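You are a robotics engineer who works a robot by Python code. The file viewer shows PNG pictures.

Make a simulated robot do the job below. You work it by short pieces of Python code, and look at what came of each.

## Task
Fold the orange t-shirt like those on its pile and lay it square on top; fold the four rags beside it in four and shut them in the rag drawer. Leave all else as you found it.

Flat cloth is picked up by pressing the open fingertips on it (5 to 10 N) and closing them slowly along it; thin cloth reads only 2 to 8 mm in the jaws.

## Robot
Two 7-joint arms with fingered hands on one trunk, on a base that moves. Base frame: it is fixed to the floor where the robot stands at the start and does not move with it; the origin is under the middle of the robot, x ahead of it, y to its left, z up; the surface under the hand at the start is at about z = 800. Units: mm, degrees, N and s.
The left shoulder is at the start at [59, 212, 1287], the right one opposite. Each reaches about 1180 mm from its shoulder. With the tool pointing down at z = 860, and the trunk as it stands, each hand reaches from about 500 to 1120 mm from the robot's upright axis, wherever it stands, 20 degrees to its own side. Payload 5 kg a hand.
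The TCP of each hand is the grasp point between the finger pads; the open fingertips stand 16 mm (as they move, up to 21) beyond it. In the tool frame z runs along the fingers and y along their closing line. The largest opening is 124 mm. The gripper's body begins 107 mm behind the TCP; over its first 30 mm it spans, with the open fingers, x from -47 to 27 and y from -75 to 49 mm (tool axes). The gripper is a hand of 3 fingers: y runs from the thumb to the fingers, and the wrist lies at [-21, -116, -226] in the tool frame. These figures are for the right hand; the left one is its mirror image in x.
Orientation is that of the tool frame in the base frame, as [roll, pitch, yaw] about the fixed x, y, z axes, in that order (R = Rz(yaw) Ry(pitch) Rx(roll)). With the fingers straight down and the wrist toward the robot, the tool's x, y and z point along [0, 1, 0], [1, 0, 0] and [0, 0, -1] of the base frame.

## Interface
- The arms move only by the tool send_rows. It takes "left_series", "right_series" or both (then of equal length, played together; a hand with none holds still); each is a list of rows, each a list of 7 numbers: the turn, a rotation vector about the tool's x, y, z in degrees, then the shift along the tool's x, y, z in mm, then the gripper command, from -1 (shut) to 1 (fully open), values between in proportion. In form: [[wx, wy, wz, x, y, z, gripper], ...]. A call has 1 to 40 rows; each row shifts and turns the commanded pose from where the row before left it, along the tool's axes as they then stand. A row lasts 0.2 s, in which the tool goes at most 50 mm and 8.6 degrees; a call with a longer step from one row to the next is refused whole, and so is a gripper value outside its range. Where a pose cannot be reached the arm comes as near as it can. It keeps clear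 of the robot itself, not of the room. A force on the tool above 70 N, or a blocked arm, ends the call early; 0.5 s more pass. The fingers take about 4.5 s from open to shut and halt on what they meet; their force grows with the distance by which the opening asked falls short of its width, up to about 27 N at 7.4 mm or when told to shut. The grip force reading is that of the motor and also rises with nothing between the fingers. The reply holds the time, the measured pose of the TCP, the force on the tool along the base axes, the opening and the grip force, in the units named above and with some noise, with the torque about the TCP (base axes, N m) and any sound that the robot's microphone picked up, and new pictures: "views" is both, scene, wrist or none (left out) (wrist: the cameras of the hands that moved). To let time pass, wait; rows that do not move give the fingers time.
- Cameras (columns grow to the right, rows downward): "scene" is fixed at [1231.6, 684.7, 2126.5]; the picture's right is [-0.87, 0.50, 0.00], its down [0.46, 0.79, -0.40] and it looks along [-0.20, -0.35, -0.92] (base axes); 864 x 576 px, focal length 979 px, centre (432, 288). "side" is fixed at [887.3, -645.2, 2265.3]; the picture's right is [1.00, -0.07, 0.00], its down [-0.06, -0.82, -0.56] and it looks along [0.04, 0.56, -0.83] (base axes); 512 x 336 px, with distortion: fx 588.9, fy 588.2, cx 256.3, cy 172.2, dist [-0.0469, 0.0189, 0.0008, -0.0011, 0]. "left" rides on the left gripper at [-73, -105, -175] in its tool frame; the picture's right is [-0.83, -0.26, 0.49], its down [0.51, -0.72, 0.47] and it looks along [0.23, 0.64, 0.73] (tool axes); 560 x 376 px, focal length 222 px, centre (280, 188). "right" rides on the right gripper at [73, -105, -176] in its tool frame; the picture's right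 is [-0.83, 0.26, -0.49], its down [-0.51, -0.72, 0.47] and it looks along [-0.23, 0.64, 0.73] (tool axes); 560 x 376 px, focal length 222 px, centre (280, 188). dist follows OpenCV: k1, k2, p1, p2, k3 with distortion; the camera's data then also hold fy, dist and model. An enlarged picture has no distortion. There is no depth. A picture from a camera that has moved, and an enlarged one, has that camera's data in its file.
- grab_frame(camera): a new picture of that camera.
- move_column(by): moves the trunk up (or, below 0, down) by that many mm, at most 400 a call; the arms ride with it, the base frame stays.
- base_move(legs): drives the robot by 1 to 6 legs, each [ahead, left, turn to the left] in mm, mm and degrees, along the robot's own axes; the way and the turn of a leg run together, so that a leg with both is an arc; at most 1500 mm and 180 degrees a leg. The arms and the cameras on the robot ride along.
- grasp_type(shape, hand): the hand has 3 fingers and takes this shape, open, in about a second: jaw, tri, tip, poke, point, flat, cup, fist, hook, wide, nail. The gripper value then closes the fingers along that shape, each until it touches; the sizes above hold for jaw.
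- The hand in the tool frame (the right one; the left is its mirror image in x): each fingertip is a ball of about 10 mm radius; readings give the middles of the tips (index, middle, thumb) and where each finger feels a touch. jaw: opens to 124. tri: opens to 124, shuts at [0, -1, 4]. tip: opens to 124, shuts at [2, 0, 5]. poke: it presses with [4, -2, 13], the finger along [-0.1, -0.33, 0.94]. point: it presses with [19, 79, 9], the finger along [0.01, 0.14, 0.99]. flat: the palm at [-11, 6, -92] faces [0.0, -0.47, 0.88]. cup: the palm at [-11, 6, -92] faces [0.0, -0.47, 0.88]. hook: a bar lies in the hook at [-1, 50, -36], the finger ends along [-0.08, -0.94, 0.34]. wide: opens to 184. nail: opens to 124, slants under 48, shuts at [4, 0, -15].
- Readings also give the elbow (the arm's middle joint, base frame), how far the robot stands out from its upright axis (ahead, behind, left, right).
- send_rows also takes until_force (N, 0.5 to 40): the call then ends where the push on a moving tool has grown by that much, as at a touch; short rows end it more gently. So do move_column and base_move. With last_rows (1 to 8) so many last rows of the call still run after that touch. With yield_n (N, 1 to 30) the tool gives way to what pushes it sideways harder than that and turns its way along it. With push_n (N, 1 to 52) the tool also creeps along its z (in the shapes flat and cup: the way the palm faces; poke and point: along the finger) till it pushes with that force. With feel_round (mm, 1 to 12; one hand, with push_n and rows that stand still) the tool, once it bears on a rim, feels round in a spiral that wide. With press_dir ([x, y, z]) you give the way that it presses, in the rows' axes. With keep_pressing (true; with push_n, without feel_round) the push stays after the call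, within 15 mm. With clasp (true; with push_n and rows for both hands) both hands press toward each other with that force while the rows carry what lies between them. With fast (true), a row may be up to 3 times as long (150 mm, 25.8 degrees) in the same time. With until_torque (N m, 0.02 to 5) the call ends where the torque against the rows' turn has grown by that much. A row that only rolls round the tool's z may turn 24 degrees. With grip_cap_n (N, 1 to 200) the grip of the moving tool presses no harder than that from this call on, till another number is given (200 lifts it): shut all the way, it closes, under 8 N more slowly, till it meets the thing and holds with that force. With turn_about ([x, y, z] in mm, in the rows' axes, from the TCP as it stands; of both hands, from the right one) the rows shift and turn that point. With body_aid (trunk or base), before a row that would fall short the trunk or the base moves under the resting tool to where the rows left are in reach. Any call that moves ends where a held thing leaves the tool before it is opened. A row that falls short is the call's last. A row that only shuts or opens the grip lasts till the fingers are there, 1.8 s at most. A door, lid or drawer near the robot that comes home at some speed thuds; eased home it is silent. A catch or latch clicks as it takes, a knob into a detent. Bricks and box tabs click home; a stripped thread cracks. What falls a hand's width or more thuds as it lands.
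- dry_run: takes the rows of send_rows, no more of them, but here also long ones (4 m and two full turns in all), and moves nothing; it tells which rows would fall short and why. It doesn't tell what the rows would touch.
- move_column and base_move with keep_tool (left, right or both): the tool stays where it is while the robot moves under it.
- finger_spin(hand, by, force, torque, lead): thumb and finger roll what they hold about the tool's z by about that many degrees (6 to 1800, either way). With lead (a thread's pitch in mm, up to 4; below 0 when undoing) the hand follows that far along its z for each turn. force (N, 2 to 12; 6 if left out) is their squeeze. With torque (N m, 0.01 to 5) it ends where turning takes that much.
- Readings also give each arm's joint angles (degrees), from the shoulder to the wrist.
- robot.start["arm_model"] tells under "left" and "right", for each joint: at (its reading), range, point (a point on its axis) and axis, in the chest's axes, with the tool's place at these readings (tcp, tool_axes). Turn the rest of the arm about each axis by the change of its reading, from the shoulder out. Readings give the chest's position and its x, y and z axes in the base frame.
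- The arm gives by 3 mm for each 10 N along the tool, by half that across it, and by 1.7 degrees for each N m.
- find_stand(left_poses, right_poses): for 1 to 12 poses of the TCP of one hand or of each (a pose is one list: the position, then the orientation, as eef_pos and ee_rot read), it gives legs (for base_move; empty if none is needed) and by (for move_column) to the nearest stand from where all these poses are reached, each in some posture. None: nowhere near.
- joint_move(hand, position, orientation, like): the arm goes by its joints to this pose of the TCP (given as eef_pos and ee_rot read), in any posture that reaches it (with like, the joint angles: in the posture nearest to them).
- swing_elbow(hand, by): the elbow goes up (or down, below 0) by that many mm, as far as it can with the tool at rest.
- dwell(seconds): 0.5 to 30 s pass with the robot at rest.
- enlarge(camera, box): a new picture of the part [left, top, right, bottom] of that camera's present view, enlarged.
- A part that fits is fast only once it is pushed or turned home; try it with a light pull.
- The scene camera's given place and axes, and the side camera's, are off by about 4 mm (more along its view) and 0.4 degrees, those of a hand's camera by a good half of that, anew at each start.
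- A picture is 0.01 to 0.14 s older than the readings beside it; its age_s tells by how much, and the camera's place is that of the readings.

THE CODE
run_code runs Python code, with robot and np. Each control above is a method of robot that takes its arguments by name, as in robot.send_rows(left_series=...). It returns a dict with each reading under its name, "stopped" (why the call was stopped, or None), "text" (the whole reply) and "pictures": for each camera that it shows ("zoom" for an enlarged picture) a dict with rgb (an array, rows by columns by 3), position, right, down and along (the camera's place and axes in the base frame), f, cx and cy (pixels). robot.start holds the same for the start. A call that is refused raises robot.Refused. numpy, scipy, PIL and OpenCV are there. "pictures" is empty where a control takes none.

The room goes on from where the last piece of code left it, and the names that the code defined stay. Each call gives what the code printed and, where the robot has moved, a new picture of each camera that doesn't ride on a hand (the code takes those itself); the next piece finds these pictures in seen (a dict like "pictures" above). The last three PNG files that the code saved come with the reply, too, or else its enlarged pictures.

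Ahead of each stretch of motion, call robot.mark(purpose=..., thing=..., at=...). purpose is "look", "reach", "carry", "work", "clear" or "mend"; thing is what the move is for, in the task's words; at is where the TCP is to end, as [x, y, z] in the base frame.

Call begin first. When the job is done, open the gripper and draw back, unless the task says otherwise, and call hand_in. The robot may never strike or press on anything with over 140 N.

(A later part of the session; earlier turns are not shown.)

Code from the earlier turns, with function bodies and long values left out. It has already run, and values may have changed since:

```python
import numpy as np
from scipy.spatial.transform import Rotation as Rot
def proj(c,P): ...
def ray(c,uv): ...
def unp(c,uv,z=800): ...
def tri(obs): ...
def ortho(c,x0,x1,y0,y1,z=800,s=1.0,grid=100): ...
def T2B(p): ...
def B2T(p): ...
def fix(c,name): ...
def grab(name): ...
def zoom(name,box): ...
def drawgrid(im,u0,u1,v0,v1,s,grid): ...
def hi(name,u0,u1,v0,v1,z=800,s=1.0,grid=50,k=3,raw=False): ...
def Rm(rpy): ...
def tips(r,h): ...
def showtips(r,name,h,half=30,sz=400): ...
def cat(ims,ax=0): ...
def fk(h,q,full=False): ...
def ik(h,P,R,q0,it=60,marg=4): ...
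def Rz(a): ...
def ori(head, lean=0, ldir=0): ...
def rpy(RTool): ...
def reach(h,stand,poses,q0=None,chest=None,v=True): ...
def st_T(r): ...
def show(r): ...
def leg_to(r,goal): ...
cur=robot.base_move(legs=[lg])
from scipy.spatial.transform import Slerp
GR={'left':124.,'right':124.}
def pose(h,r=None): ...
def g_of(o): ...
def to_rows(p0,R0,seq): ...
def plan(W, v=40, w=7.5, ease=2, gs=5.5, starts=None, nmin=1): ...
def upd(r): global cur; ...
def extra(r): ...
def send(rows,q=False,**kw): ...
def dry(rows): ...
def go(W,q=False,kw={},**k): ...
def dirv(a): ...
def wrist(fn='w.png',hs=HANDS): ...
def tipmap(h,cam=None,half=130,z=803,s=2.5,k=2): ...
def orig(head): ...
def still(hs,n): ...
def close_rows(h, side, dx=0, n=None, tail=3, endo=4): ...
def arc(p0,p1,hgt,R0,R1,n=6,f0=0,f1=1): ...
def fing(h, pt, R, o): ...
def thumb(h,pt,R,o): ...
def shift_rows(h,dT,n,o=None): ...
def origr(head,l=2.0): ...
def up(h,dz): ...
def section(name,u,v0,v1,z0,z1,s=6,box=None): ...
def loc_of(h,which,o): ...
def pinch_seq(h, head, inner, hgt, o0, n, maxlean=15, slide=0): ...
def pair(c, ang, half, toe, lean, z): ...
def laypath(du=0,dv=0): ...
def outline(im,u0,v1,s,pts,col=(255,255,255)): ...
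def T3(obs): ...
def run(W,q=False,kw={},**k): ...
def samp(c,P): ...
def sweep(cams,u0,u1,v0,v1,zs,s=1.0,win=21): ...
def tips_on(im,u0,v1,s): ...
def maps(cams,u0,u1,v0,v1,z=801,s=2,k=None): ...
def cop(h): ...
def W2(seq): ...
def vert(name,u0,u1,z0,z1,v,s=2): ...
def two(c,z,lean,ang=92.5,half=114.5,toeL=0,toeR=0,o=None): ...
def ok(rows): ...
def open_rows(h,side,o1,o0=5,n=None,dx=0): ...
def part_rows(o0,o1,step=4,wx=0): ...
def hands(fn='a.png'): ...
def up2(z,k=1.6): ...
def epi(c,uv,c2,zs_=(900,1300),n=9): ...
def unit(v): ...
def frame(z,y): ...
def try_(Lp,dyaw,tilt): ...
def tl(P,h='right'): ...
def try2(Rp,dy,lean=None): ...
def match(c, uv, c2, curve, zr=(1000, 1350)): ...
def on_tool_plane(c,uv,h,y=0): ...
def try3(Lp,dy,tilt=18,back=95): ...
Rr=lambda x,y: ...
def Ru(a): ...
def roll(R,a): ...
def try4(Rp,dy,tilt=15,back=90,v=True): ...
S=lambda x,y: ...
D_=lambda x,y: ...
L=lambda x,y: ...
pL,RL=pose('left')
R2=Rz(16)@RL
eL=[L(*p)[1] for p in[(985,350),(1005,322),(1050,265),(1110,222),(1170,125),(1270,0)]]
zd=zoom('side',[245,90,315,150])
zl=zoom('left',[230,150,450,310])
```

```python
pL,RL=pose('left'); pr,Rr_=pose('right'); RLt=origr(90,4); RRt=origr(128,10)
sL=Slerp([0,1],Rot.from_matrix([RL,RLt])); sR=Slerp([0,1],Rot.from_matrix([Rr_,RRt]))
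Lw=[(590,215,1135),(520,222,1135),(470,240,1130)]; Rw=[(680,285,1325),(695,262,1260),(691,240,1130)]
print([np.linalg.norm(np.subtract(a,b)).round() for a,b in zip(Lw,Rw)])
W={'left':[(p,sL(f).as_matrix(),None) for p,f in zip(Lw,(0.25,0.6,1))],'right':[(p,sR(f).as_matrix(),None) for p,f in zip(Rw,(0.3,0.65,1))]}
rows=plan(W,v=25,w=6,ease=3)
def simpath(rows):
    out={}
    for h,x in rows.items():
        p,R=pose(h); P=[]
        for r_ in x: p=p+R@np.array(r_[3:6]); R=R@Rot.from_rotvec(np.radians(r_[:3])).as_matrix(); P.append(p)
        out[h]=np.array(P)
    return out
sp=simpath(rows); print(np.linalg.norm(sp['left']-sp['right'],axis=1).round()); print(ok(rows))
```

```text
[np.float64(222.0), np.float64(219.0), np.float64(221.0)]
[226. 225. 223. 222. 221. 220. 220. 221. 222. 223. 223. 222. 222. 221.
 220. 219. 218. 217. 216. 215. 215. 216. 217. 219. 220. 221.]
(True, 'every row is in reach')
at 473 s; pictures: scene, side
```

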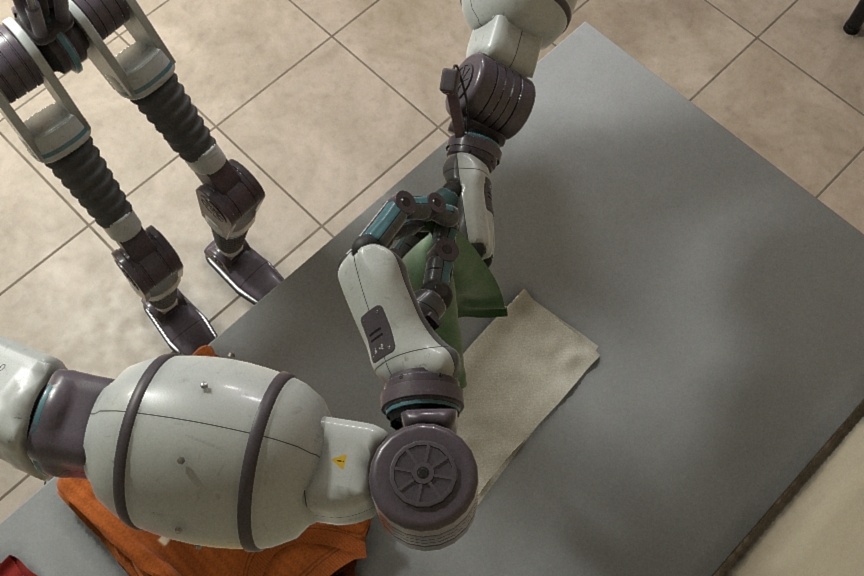

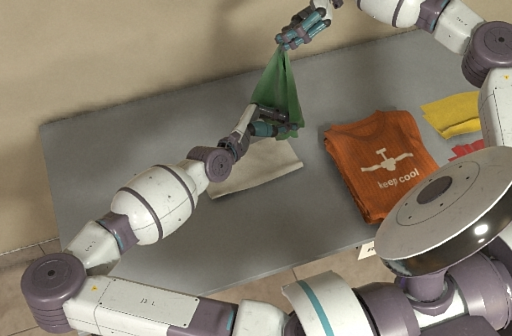

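```python
import inspect
print(W)
print({k:len(v) for k,v in rows.items()} if isinstance(rows,dict) else type(rows))
print(ok(rows))
```

```text
{'left': [((590, 215, 1135), array([[-0.55371485,  0.1153783 ,  0.8246743 ],
       [ 0.06212385,  0.99331816, -0.09726078],
       [-0.83038575, -0.00262279, -0.55718276]]), None), ((520, 222, 1135), array([[-0.86529472,  0.05280788,  0.49847404],
       [ 0.05409813,  0.99846509, -0.0118682 ],
       [-0.49833566,  0.01669702, -0.86682338]]), None), ((470, 240, 1130), array([[-1.00000000e+00,  1.91173895e-16,  9.25970924e-17],
       [ 1.97167452e-16,  9.97564050e-01,  6.97564737e-02],
       [-7.90359138e-17,  6.97564737e-02, -9.97564050e-01]]), None)], 'right': [((680, 285, 1325), array([[ 0.2559553 , -0.50658274, -0.82332303],
       [-0.80513295, -0.58309107,  0.10846997],
       [-0.53502132,  0.63512104, -0.55711171]]), None), ((695, 262, 1260), array([[-0.26339185, -0.82574888, -0.49876198],
       [-0.94808884,  0.12607642,  0.29194569],
       [-0.1781917 ,  0.54976679, -0.8160908 ]]), None), ((691, 240, 1130), array([[-7.88010754e-01, -6.06308194e-01, -1.06908493e-01],
       [-6.15661475e-01,  7.76039100e-01,  1.36836631e-01],
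       [ 4.16333634e-17,  1.73648178e-01, -9.84807753e-01]]), None)]}
{'left': 26, 'right': 26}
(True, 'every row is in reach')
at 473 s; pictures: scene, side
```

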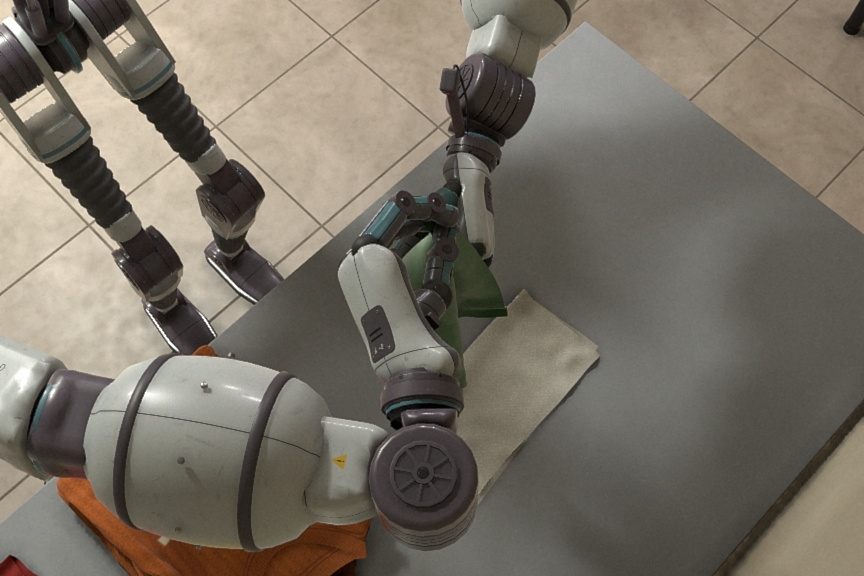

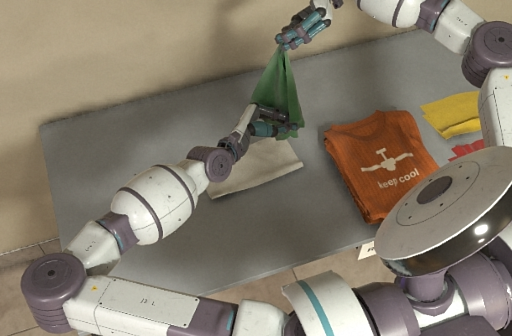

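```python
sp=simpath(rows); print(np.linalg.norm(sp['left']-sp['right'],axis=1).round())
robot.mark(purpose='work',thing='green rag',at=list(T2B(np.array([470,240,1130.])).round()))
send(rows)
hands('a.png')
up2(zoom('side',[150,0,400,200])).save('b.png')
up2(zoom('scene',[300,100,700,500])).save('c.png')
```

```text
[226. 225. 223. 222. 221. 220. 220. 221. 222. 223. 223. 222. 222. 221.
 220. 219. 218. 217. 216. 215. 215. 216. 217. 219. 220. 221.]
  >> ["left joints allow a turn about the tool's z of: [230.0, -110.0]", "right joints allow a turn about the tool's z of: [160.0, -10.0]"]
t=480.8 stopped: None stand [ 674.7 -426.3   89.9] chest z 1293.8
  left [ 469.9  239.4 1130. ] head 90 z [-0.    0.07 -1.  ] F [0.4 0.3 0. ] open 0.0 gf 26.9 q [95, 58, -60, 127, 54, -89, 62] el [  74.  -88. 1217.]
  right [ 690.8  239.4 1131. ] head 128 z [-0.11  0.13 -0.98] F [ 0.  -0.7 -0.3] open 0.4 gf 27.1 q [161, 31, -143, 123, 55, -20, 79] el [1114.  -63. 1581.]
at 482 s; pictures: scene, side, a.png, b.png, c.png
```

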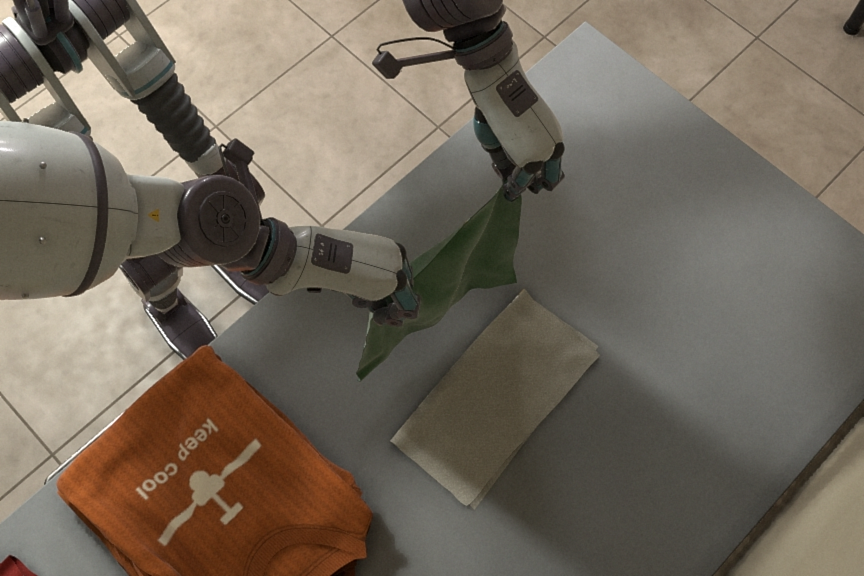

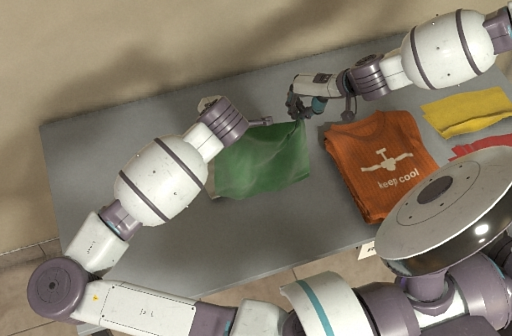

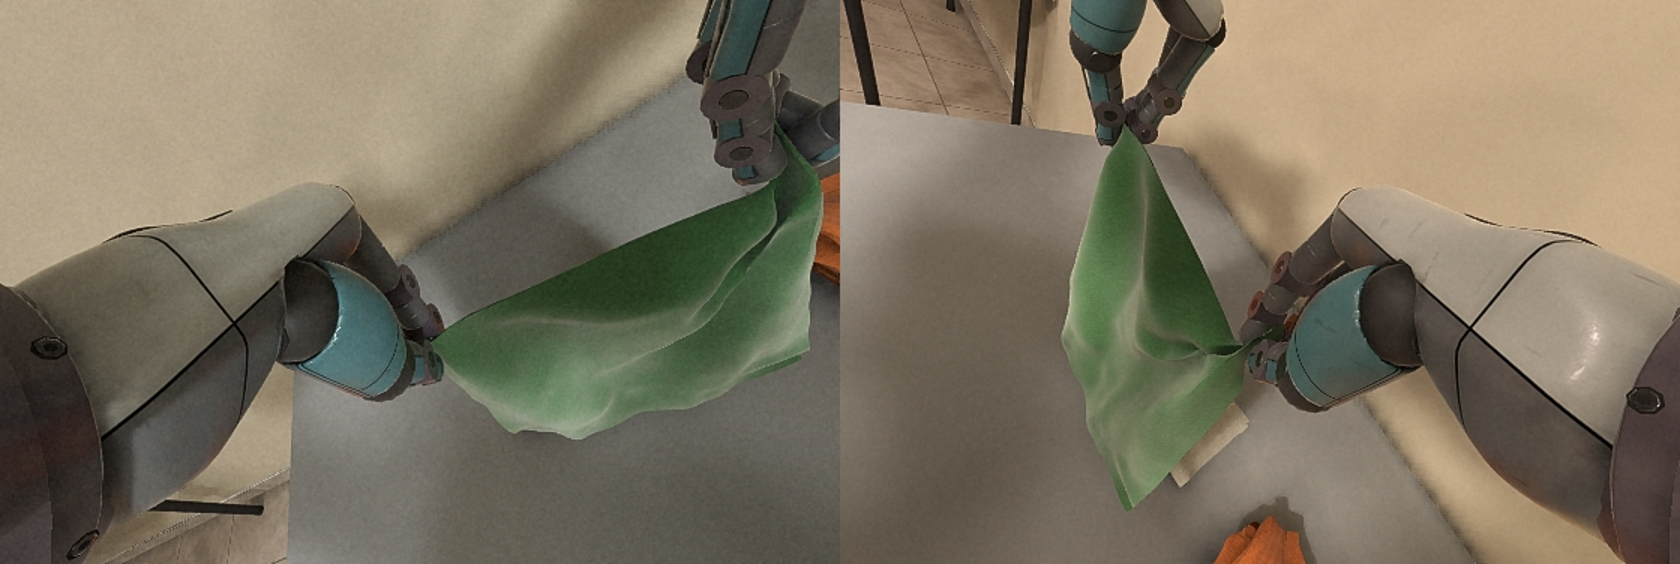

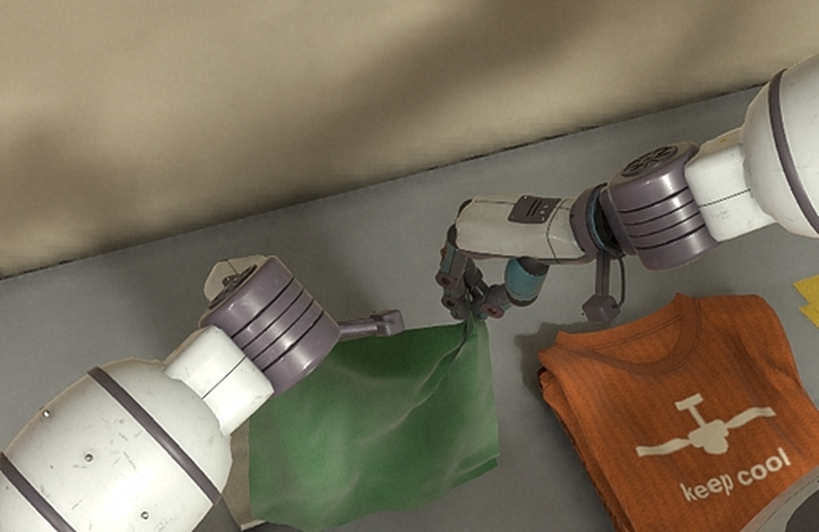

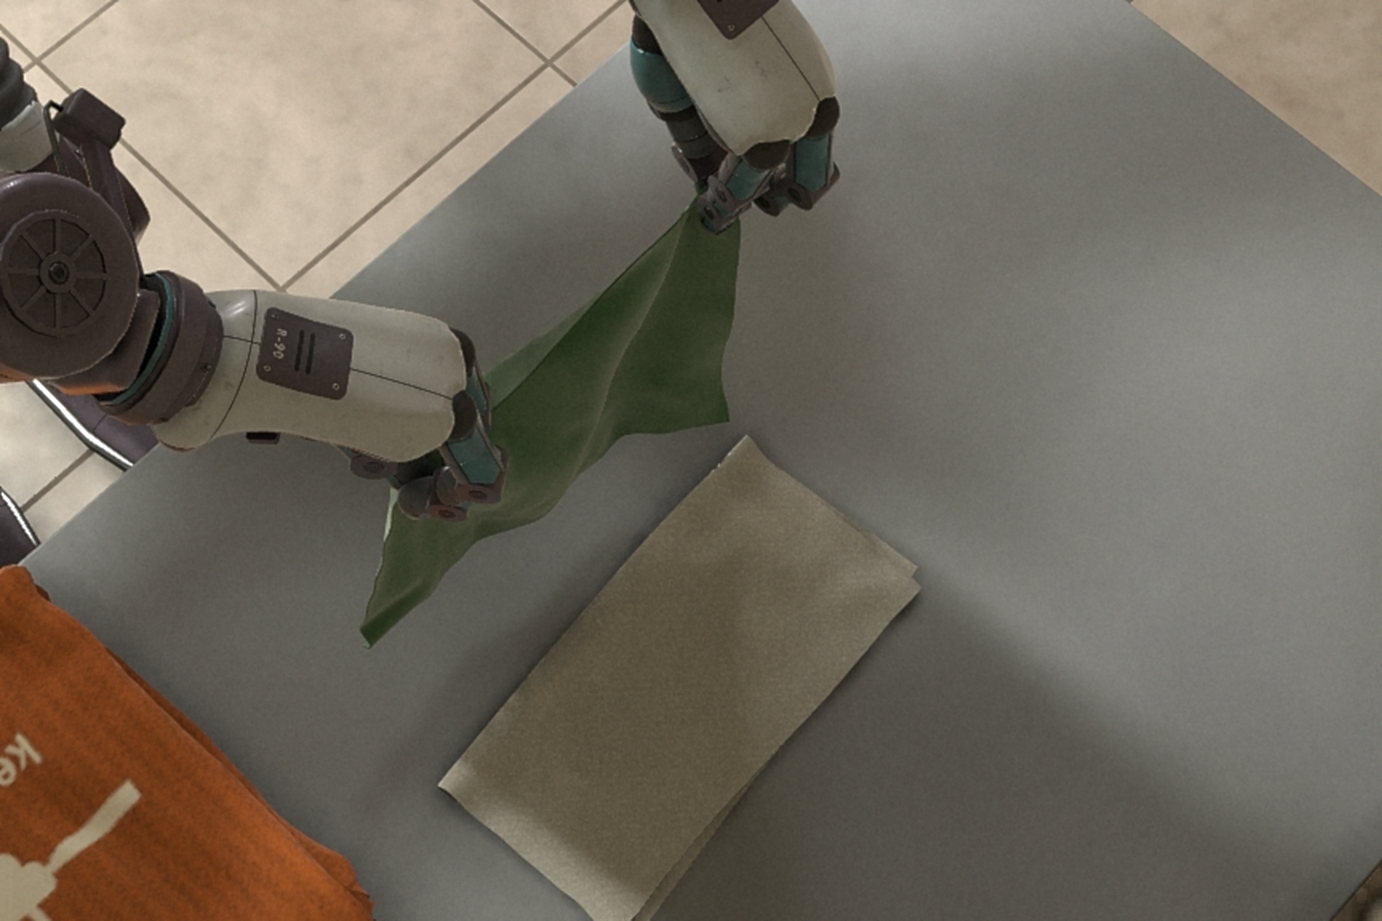

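```python
cs=grab('scene'); cd=grab('side'); cl=grab('left'); cr=grab('right')
print(T3([(cs,(515,282)),(cl,(577/1.5,438/1.5))]))
print(T3([(cs,(515,282)),(cr,((1063-840)/1.5,340/1.5))]))
print(T3([(cs,(360,379)),(cr,((1128-840)/1.5,511/1.5))]))
print(T3([(cs,(360,379)),(cd,(311,176))]))
print(T3([(cs,(360,379)),(cl,(809/1.5,355/1.5))]))
def LR(v,z,lean,du=0,hR=128,hL=90):
    return ((470+du,v,z),origr(hL,lean),None),((691+du,v,z),origr(hR,lean+4),None)
for leanend in (0,6,12):
    seq=[LR(235,1085,4),LR(195,1040,leanend*.6),LR(115,978,leanend),LR(45,922,leanend)]
    r_=plan(W2(seq),v=100,w=25); print(leanend,ok(r_))
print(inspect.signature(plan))
```

```text
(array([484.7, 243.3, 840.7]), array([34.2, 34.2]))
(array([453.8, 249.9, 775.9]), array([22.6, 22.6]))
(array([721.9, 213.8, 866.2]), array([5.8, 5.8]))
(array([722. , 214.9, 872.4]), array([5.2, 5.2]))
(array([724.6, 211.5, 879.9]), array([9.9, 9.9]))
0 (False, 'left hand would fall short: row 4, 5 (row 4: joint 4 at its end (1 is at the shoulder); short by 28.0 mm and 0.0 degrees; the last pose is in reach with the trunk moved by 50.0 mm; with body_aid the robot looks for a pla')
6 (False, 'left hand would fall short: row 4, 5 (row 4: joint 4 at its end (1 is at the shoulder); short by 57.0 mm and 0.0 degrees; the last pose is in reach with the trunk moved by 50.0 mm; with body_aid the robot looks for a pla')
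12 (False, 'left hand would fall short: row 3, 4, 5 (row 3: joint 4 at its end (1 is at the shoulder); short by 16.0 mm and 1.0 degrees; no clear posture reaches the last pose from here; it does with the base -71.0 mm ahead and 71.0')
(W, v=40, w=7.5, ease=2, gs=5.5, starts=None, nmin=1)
at 482 s; pictures: scene, side
```

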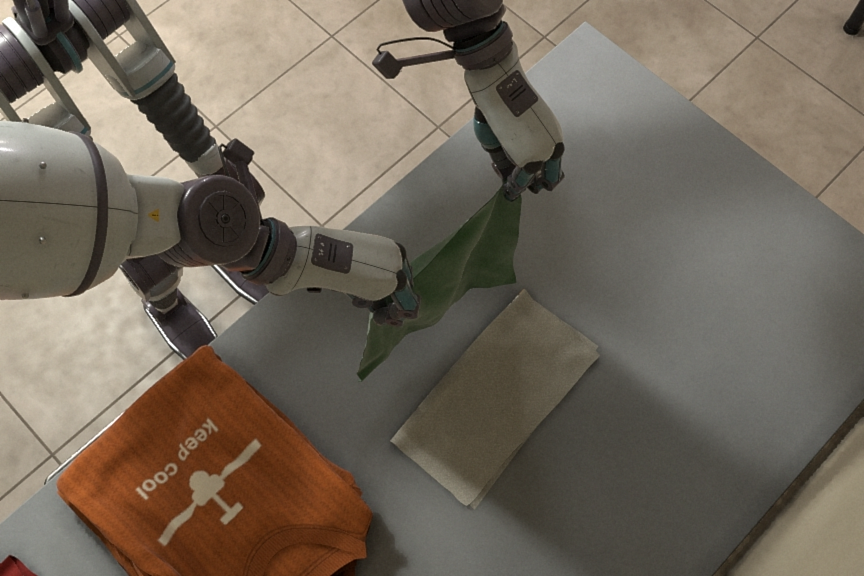

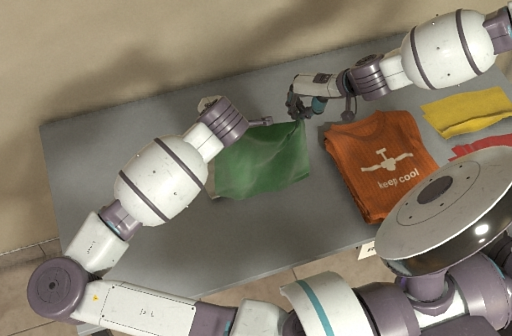

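```python
for z in (825,835,850): print(z,B2T(unp(cs,(515,282),z)).round(),B2T(unp(cs,(455,296),z)).round(),B2T(unp(cs,(425,327),z)).round())
print(T3([(cs,(515,282)),(cl,(513/1.5,432/1.5))]))
print(T3([(cs,(515,282)),(cd,(216,200))]))
def LR2(vl,zl,vr,zr,ll,lr,hL=90,hR=128,uL=470,uR=690):
    return ((uL,vl,zl),origr(hL,ll),None),((uR,vr,zr),origr(hR,lr),None)
for ll,hL in ((-6,90),(-12,90),(-6,80),(0,75),(-16,90)):
    seq=[LR2(236,1098,240,1078,4,10,hL=90),LR2(200,1050,207,1030,ll*.2,8,hL=(180+hL)/3),LR2(122,985,132,968,ll*.6,4,hL=(90+2*hL)/3),LR2(45,928,58,912,ll,0,hL=hL)]
    r_=plan(W2(seq),v=20,w=5); print(ll,hL,len(r_['left']),ok(r_))
```

```text
825 [448. 257. 825.] [526. 210. 825.] [590. 213. 825.]
835 [452. 259. 835.] [529. 213. 835.] [593. 216. 835.]
850 [458. 263. 850.] [534. 217. 850.] [597. 220. 850.]
(array([447.1, 259. , 831.6]), array([3.8, 3.8]))
(array([450.9, 255.2, 824.6]), array([2.8, 2.8]))
-6 90 18 (False, 'left hand would fall short: row 16, 17 (row 16: joint 4 at its end (1 is at the shoulder); short by 11.0 mm and 0.0 degrees; the last pose is in reach with the trunk moved by 50.0 mm; with body_aid the robot looks for a ')
-12 90 18 (True, 'every row is in reach')
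-6 80 18 (False, 'left hand would fall short: row 17 (row 17: joint 4 at its end (1 is at the shoulder); short by 14.0 mm and 0.0 degrees; the last pose is in reach with the trunk moved by 50.0 mm; with body_aid the robot looks for a plac')
0 75 18 (False, 'left hand would fall short: row 15, 16, 17, 18 (row 15: joint 4 at its end (1 is at the shoulder); short by 7.0 mm and 0.0 degrees; the last pose is in reach with the trunk moved by 50.0 mm; with body_aid the robot looks')
-16 90 18 (True, 'every row is in reach')
at 482 s; pictures: scene, side
```

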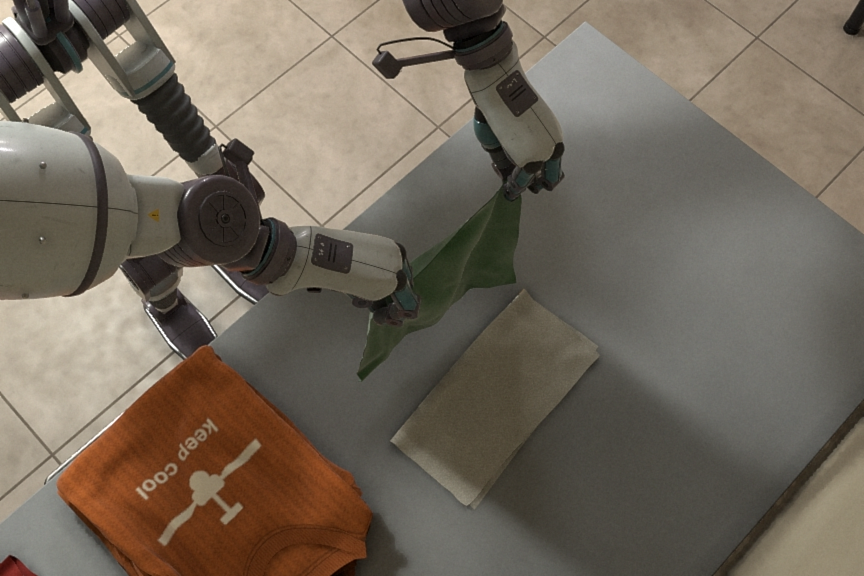

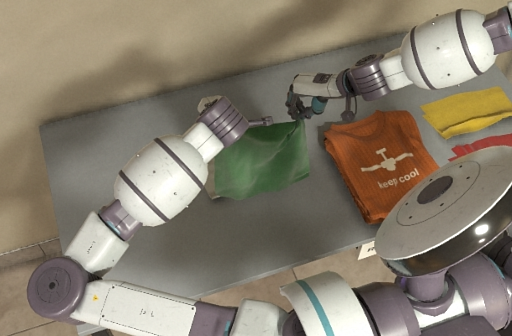

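```python
seq=[LR2(243,1113,262,1092,4,10),LR2(215,1078,232,1048,0,9),LR2(125,1000,143,978,-7,5),LR2(44,930,60,912,-14,0)]
rows=plan(W2(seq),v=18,w=5); print(len(rows['left']),ok(rows))
sp=simpath(rows); print(np.linalg.norm(sp['left']-sp['right'],axis=1).round())
assert ok(rows)[0]
robot.mark(purpose='work',thing='green rag',at=list(T2B(np.array([470,44,930.])).round()))
send(rows)
hands('a.png')
maps(['scene','side'],380,800,-30,330,z=802,s=2).save('b.png')
```

```text
21 (True, 'every row is in reach')
[221. 221. 221. 222. 222. 223. 223. 223. 223. 222. 222. 222. 222. 222.
 222. 222. 222. 221. 221. 221. 221.]
  >> ["left joints allow a turn about the tool's z of: [250.0, -90.0]", "right joints allow a turn about the tool's z of: [90.0, -40.0]"]
t=486.8 stopped: None stand [ 674.7 -426.3   89.9] chest z 1292.8
  left [470.2  43.9 929.8] head 90 z [ 0.   -0.24 -0.97] F [ 0.3  0.6 -0.8] open 0.0 gf 27.2 q [78, 66, -70, 142, 50, -86, 74] el [  35. -173. 1167.]
  right [690.2  59.1 911.5] head 128 z [ 0.  0. -1.] F [-0.  -0.5 -0.2] open 0.4 gf 27.3 q [124, 40, -127, 139, 30, -54, 84] el [1172.   16. 1336.]
at 487 s; pictures: scene, side, a.png, b.png
```

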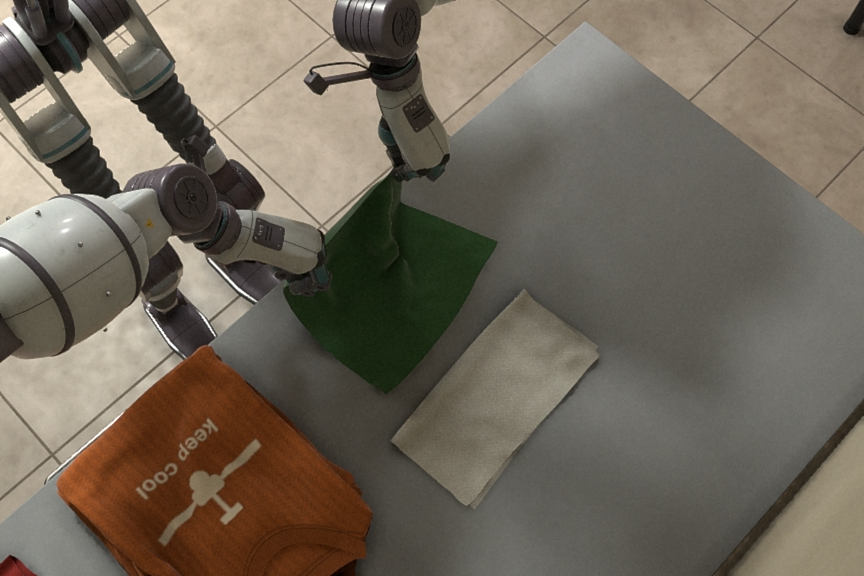

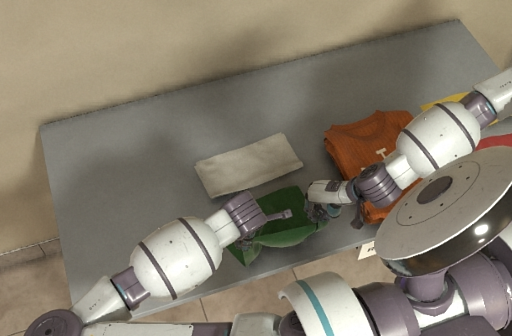

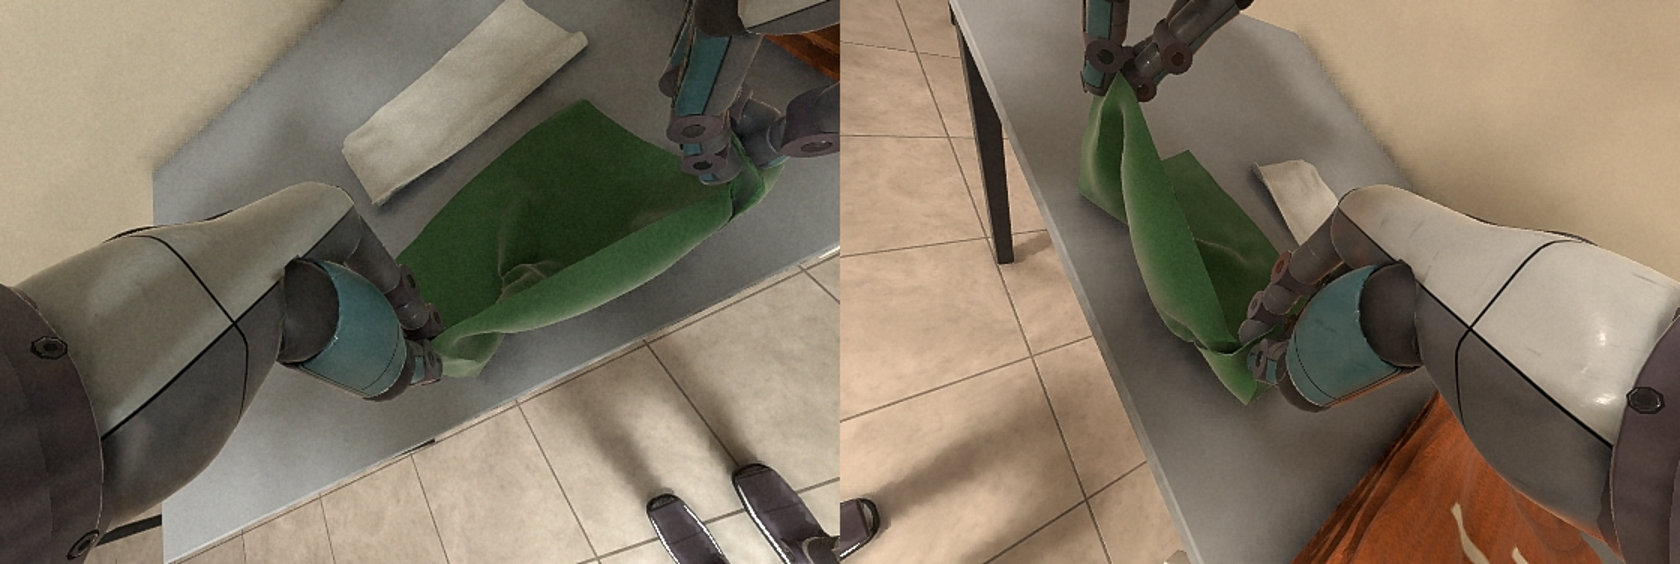

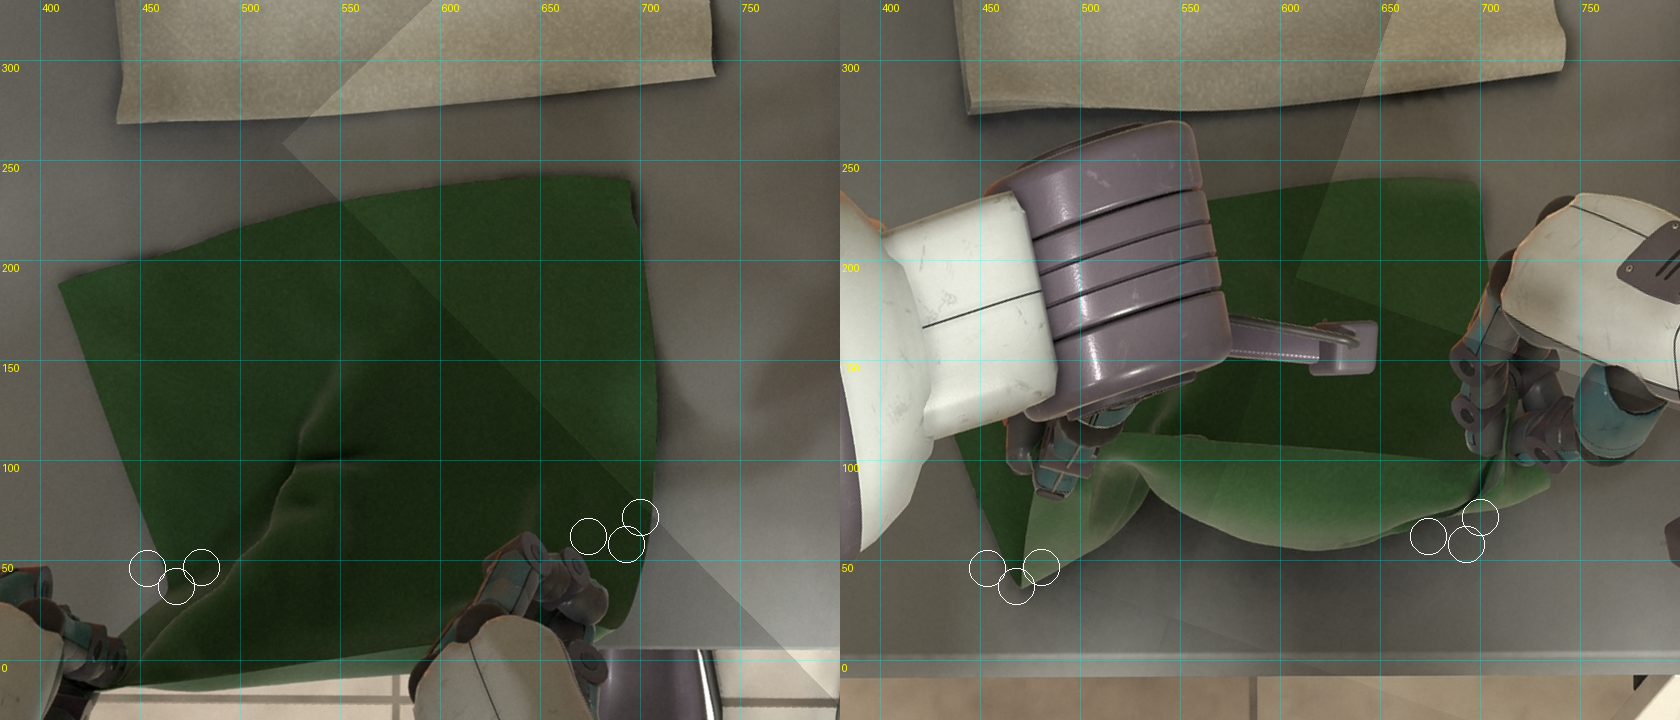

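```python
a=cat([up2(zoom('left',[440,50,560,170]),1.2),up2(zoom('right',[220,180,340,290]),1.2)],1); a.save('a.png'); print(a.size)
b=cat([up2(zoom('side',[285,175,365,245]),1.6),up2(zoom('scene',[260,230,360,330]),1.0)],1); b.save('b.png'); print(b.size)
c=cat([up2(zoom('right',[140,20,260,160]),1.2),up2(zoom('left',[260,190,380,280]),1.2)],1); c.save('c.png')
```

```text
(1344, 451)
(1683, 576)
at 487 s; pictures: a.png, b.png, c.png
```

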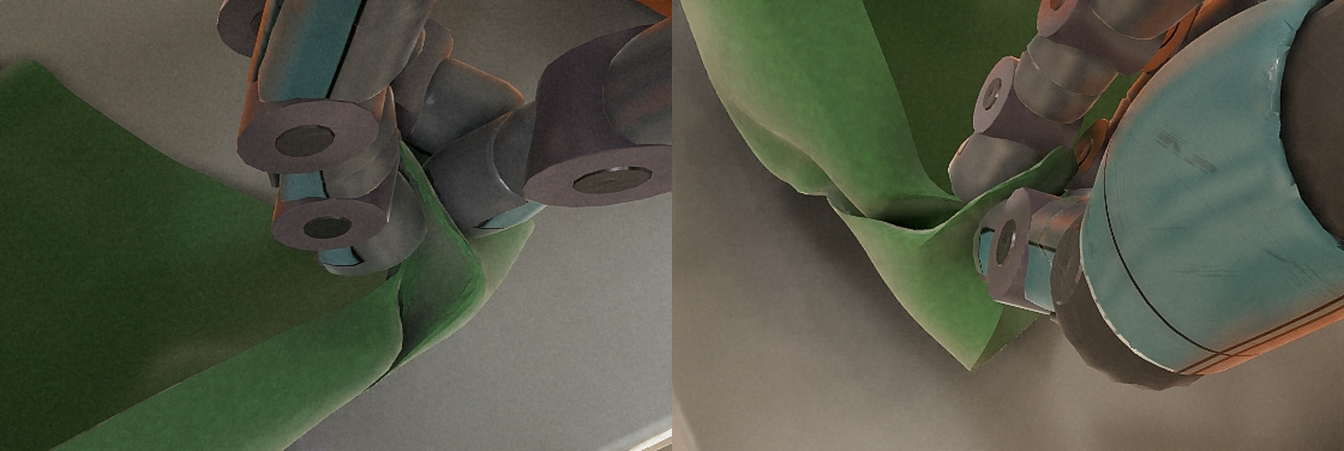

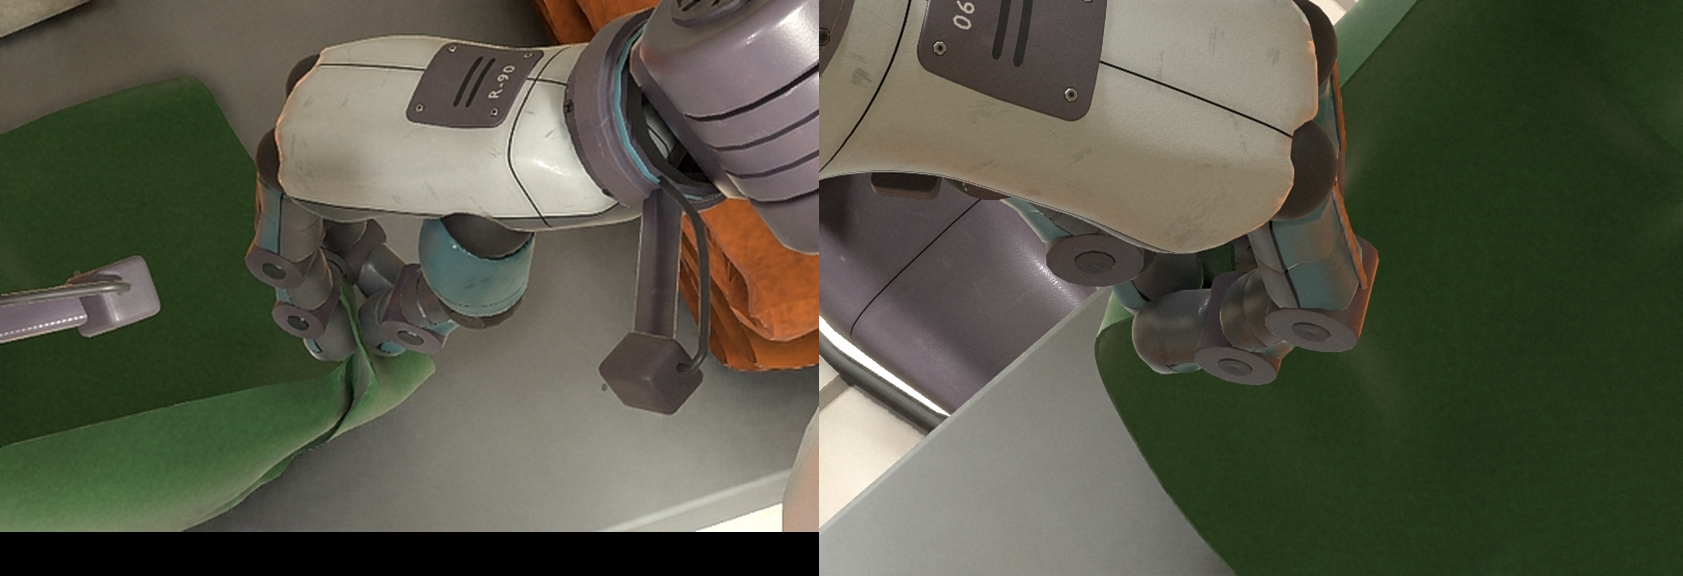

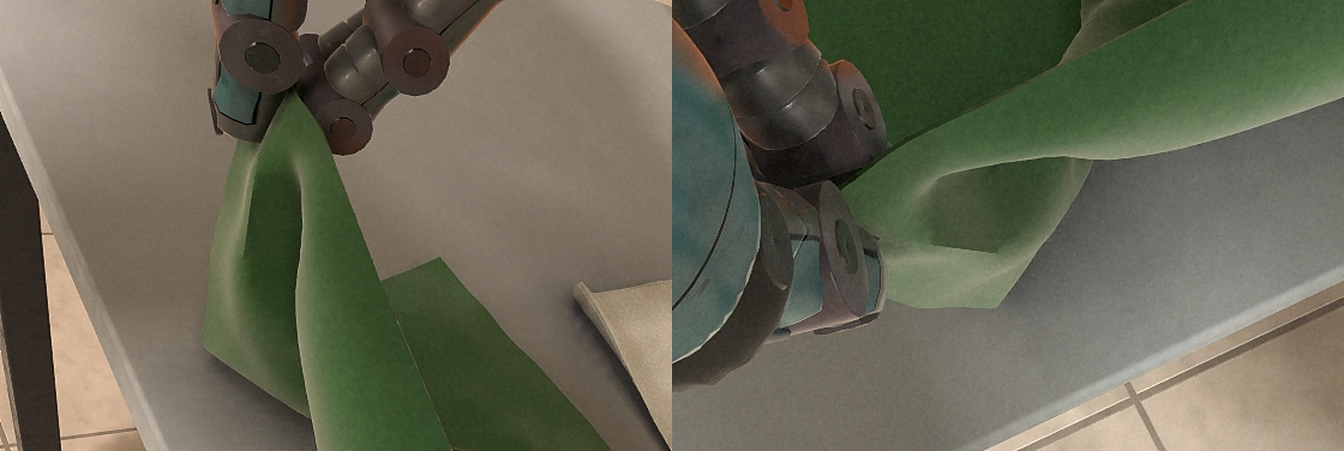

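```python
Wl=[((464,76,916),origr(92,-17),None),((453,116,893),origr(96,-22),None),((445,152,862),origr(99,-26),None),((441,171,832),origr(100,-28),None)]
Wr=[((684,92,902),origr(130,0),None),((673,134,885),ori(134,3,60),None),((665,171,858),ori(138,6,60),None),((662,189,832),ori(140,8,60),None)]
W={'left':Wl,'right':Wr}
rows=plan(W,v=14,w=5); print(len(rows['left']),ok(rows))
sp=simpath(rows); print(np.linalg.norm(sp['left']-sp['right'],axis=1).round())
assert ok(rows)[0]
robot.mark(purpose='work',thing='green rag',at=list(T2B(np.array([441,171,832.])).round()))
send(rows)
hands('a.png')
maps(['scene','side'],380,800,-30,330,z=802,s=2).save('b.png')
```

```text
14 (True, 'every row is in reach')
[221. 221. 221. 221. 221. 221. 221. 221. 221. 221. 221. 221. 222. 222.]
  >> ["left joints allow a turn about the tool's z of: [220.0, -120.0]", "right joints allow a turn about the tool's z of: [120.0, -10.0]"]
t=490.1 stopped: None stand [ 674.8 -426.3   89.9] chest z 1292.6
  left [440.7 171.  832.5] head 100 z [ 0.08 -0.46 -0.88] F [ 0.4  0.5 -1.2] open 0.0 gf 27.1 q [77, 56, -71, 113, 60, -83, 64] el [  82. -116. 1123.]
  right [662.1 189.3 832.1] head 140 z [-0.07 -0.12 -0.99] F [ 0.1 -0.4 -0.3] open 0.4 gf 26.7 q [119, 34, -128, 111, 55, -23, 52] el [1129.   49. 1305.]
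at 490 s; pictures: scene, side, a.png, b.png
```

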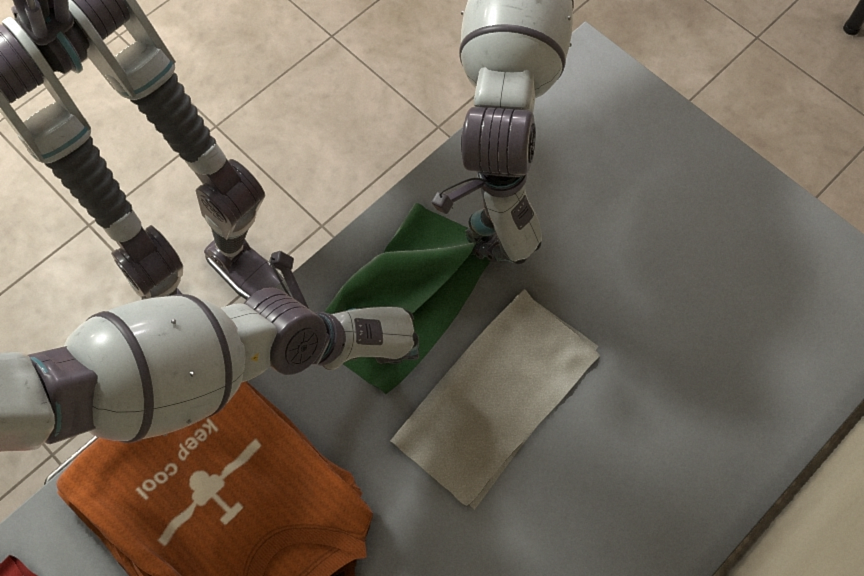

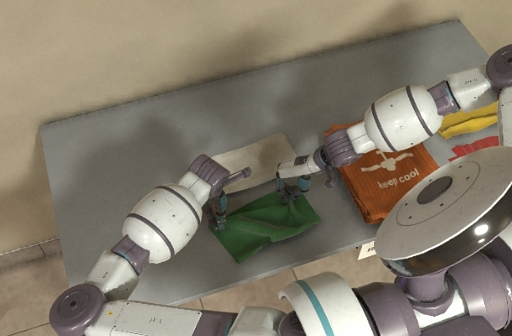

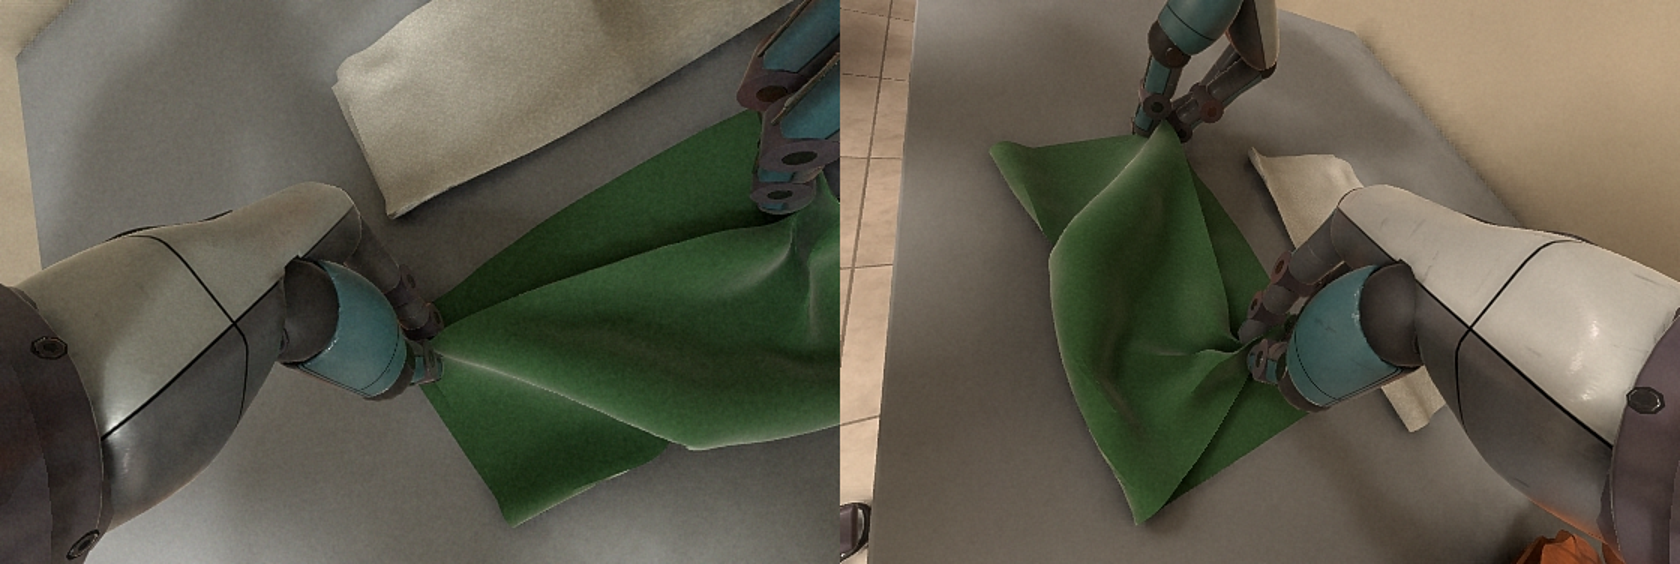

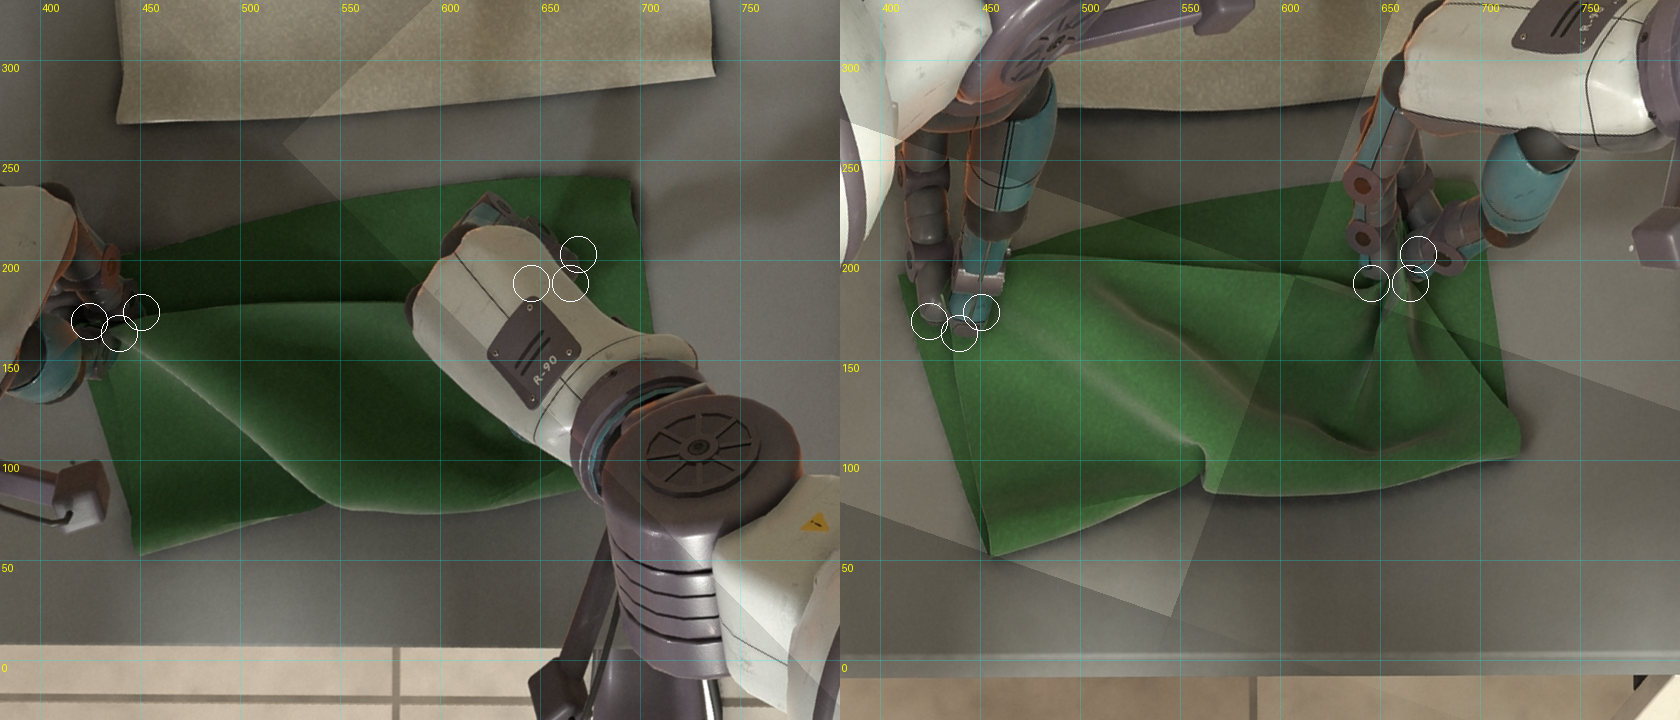

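```python
W={'right':[((661,203,829),ori(140,8,60),None)]}
rows=plan(W,v=6,w=5)
robot.mark(purpose='work',thing='green rag',at=list(T2B(np.array([661,203,829.])).round()))
send(rows,q=True)
robot.mark(purpose='clear',thing='green rag',at=list(T2B(np.array([690,225,900.])).round()))
W={'right':[((661,206,828),None,30),((664,210,832),None,62),((690,225,900),ori(134,4,60),66)]}
rows=plan(W,v=20,w=5); print(len(rows['right']),ok(rows))
send(rows)
hands('a.png')
maps(['scene','side'],380,800,-30,330,z=802,s=2).save('b.png')
```

```text
>> ["right joints allow a turn about the tool's z of: [120.0, -10.0]"]
18 (True, 'every row is in reach')
  >> ["right joints allow a turn about the tool's z of: [140.0, -10.0]"]
t=497.7 stopped: None stand [ 674.7 -426.3   89.9] chest z 1292.5
  left [440.8 171.3 832.3] head 100 z [ 0.08 -0.46 -0.88] F [ 0.2  0.4 -1.3] open 0.0 gf 27.3 q [77, 56, -71, 113, 60, -83, 64] el [  82. -116. 1123.]
  right [689.9 225.3 900.2] head 134 z [-0.04 -0.06 -1.  ] F [ 0.1 -0.3 -0.5] open 65.6 gf 0.0 q [124, 38, -125, 114, 58, -30, 52] el [1153.   30. 1344.]
at 498 s; pictures: scene, side, a.png, b.png
```

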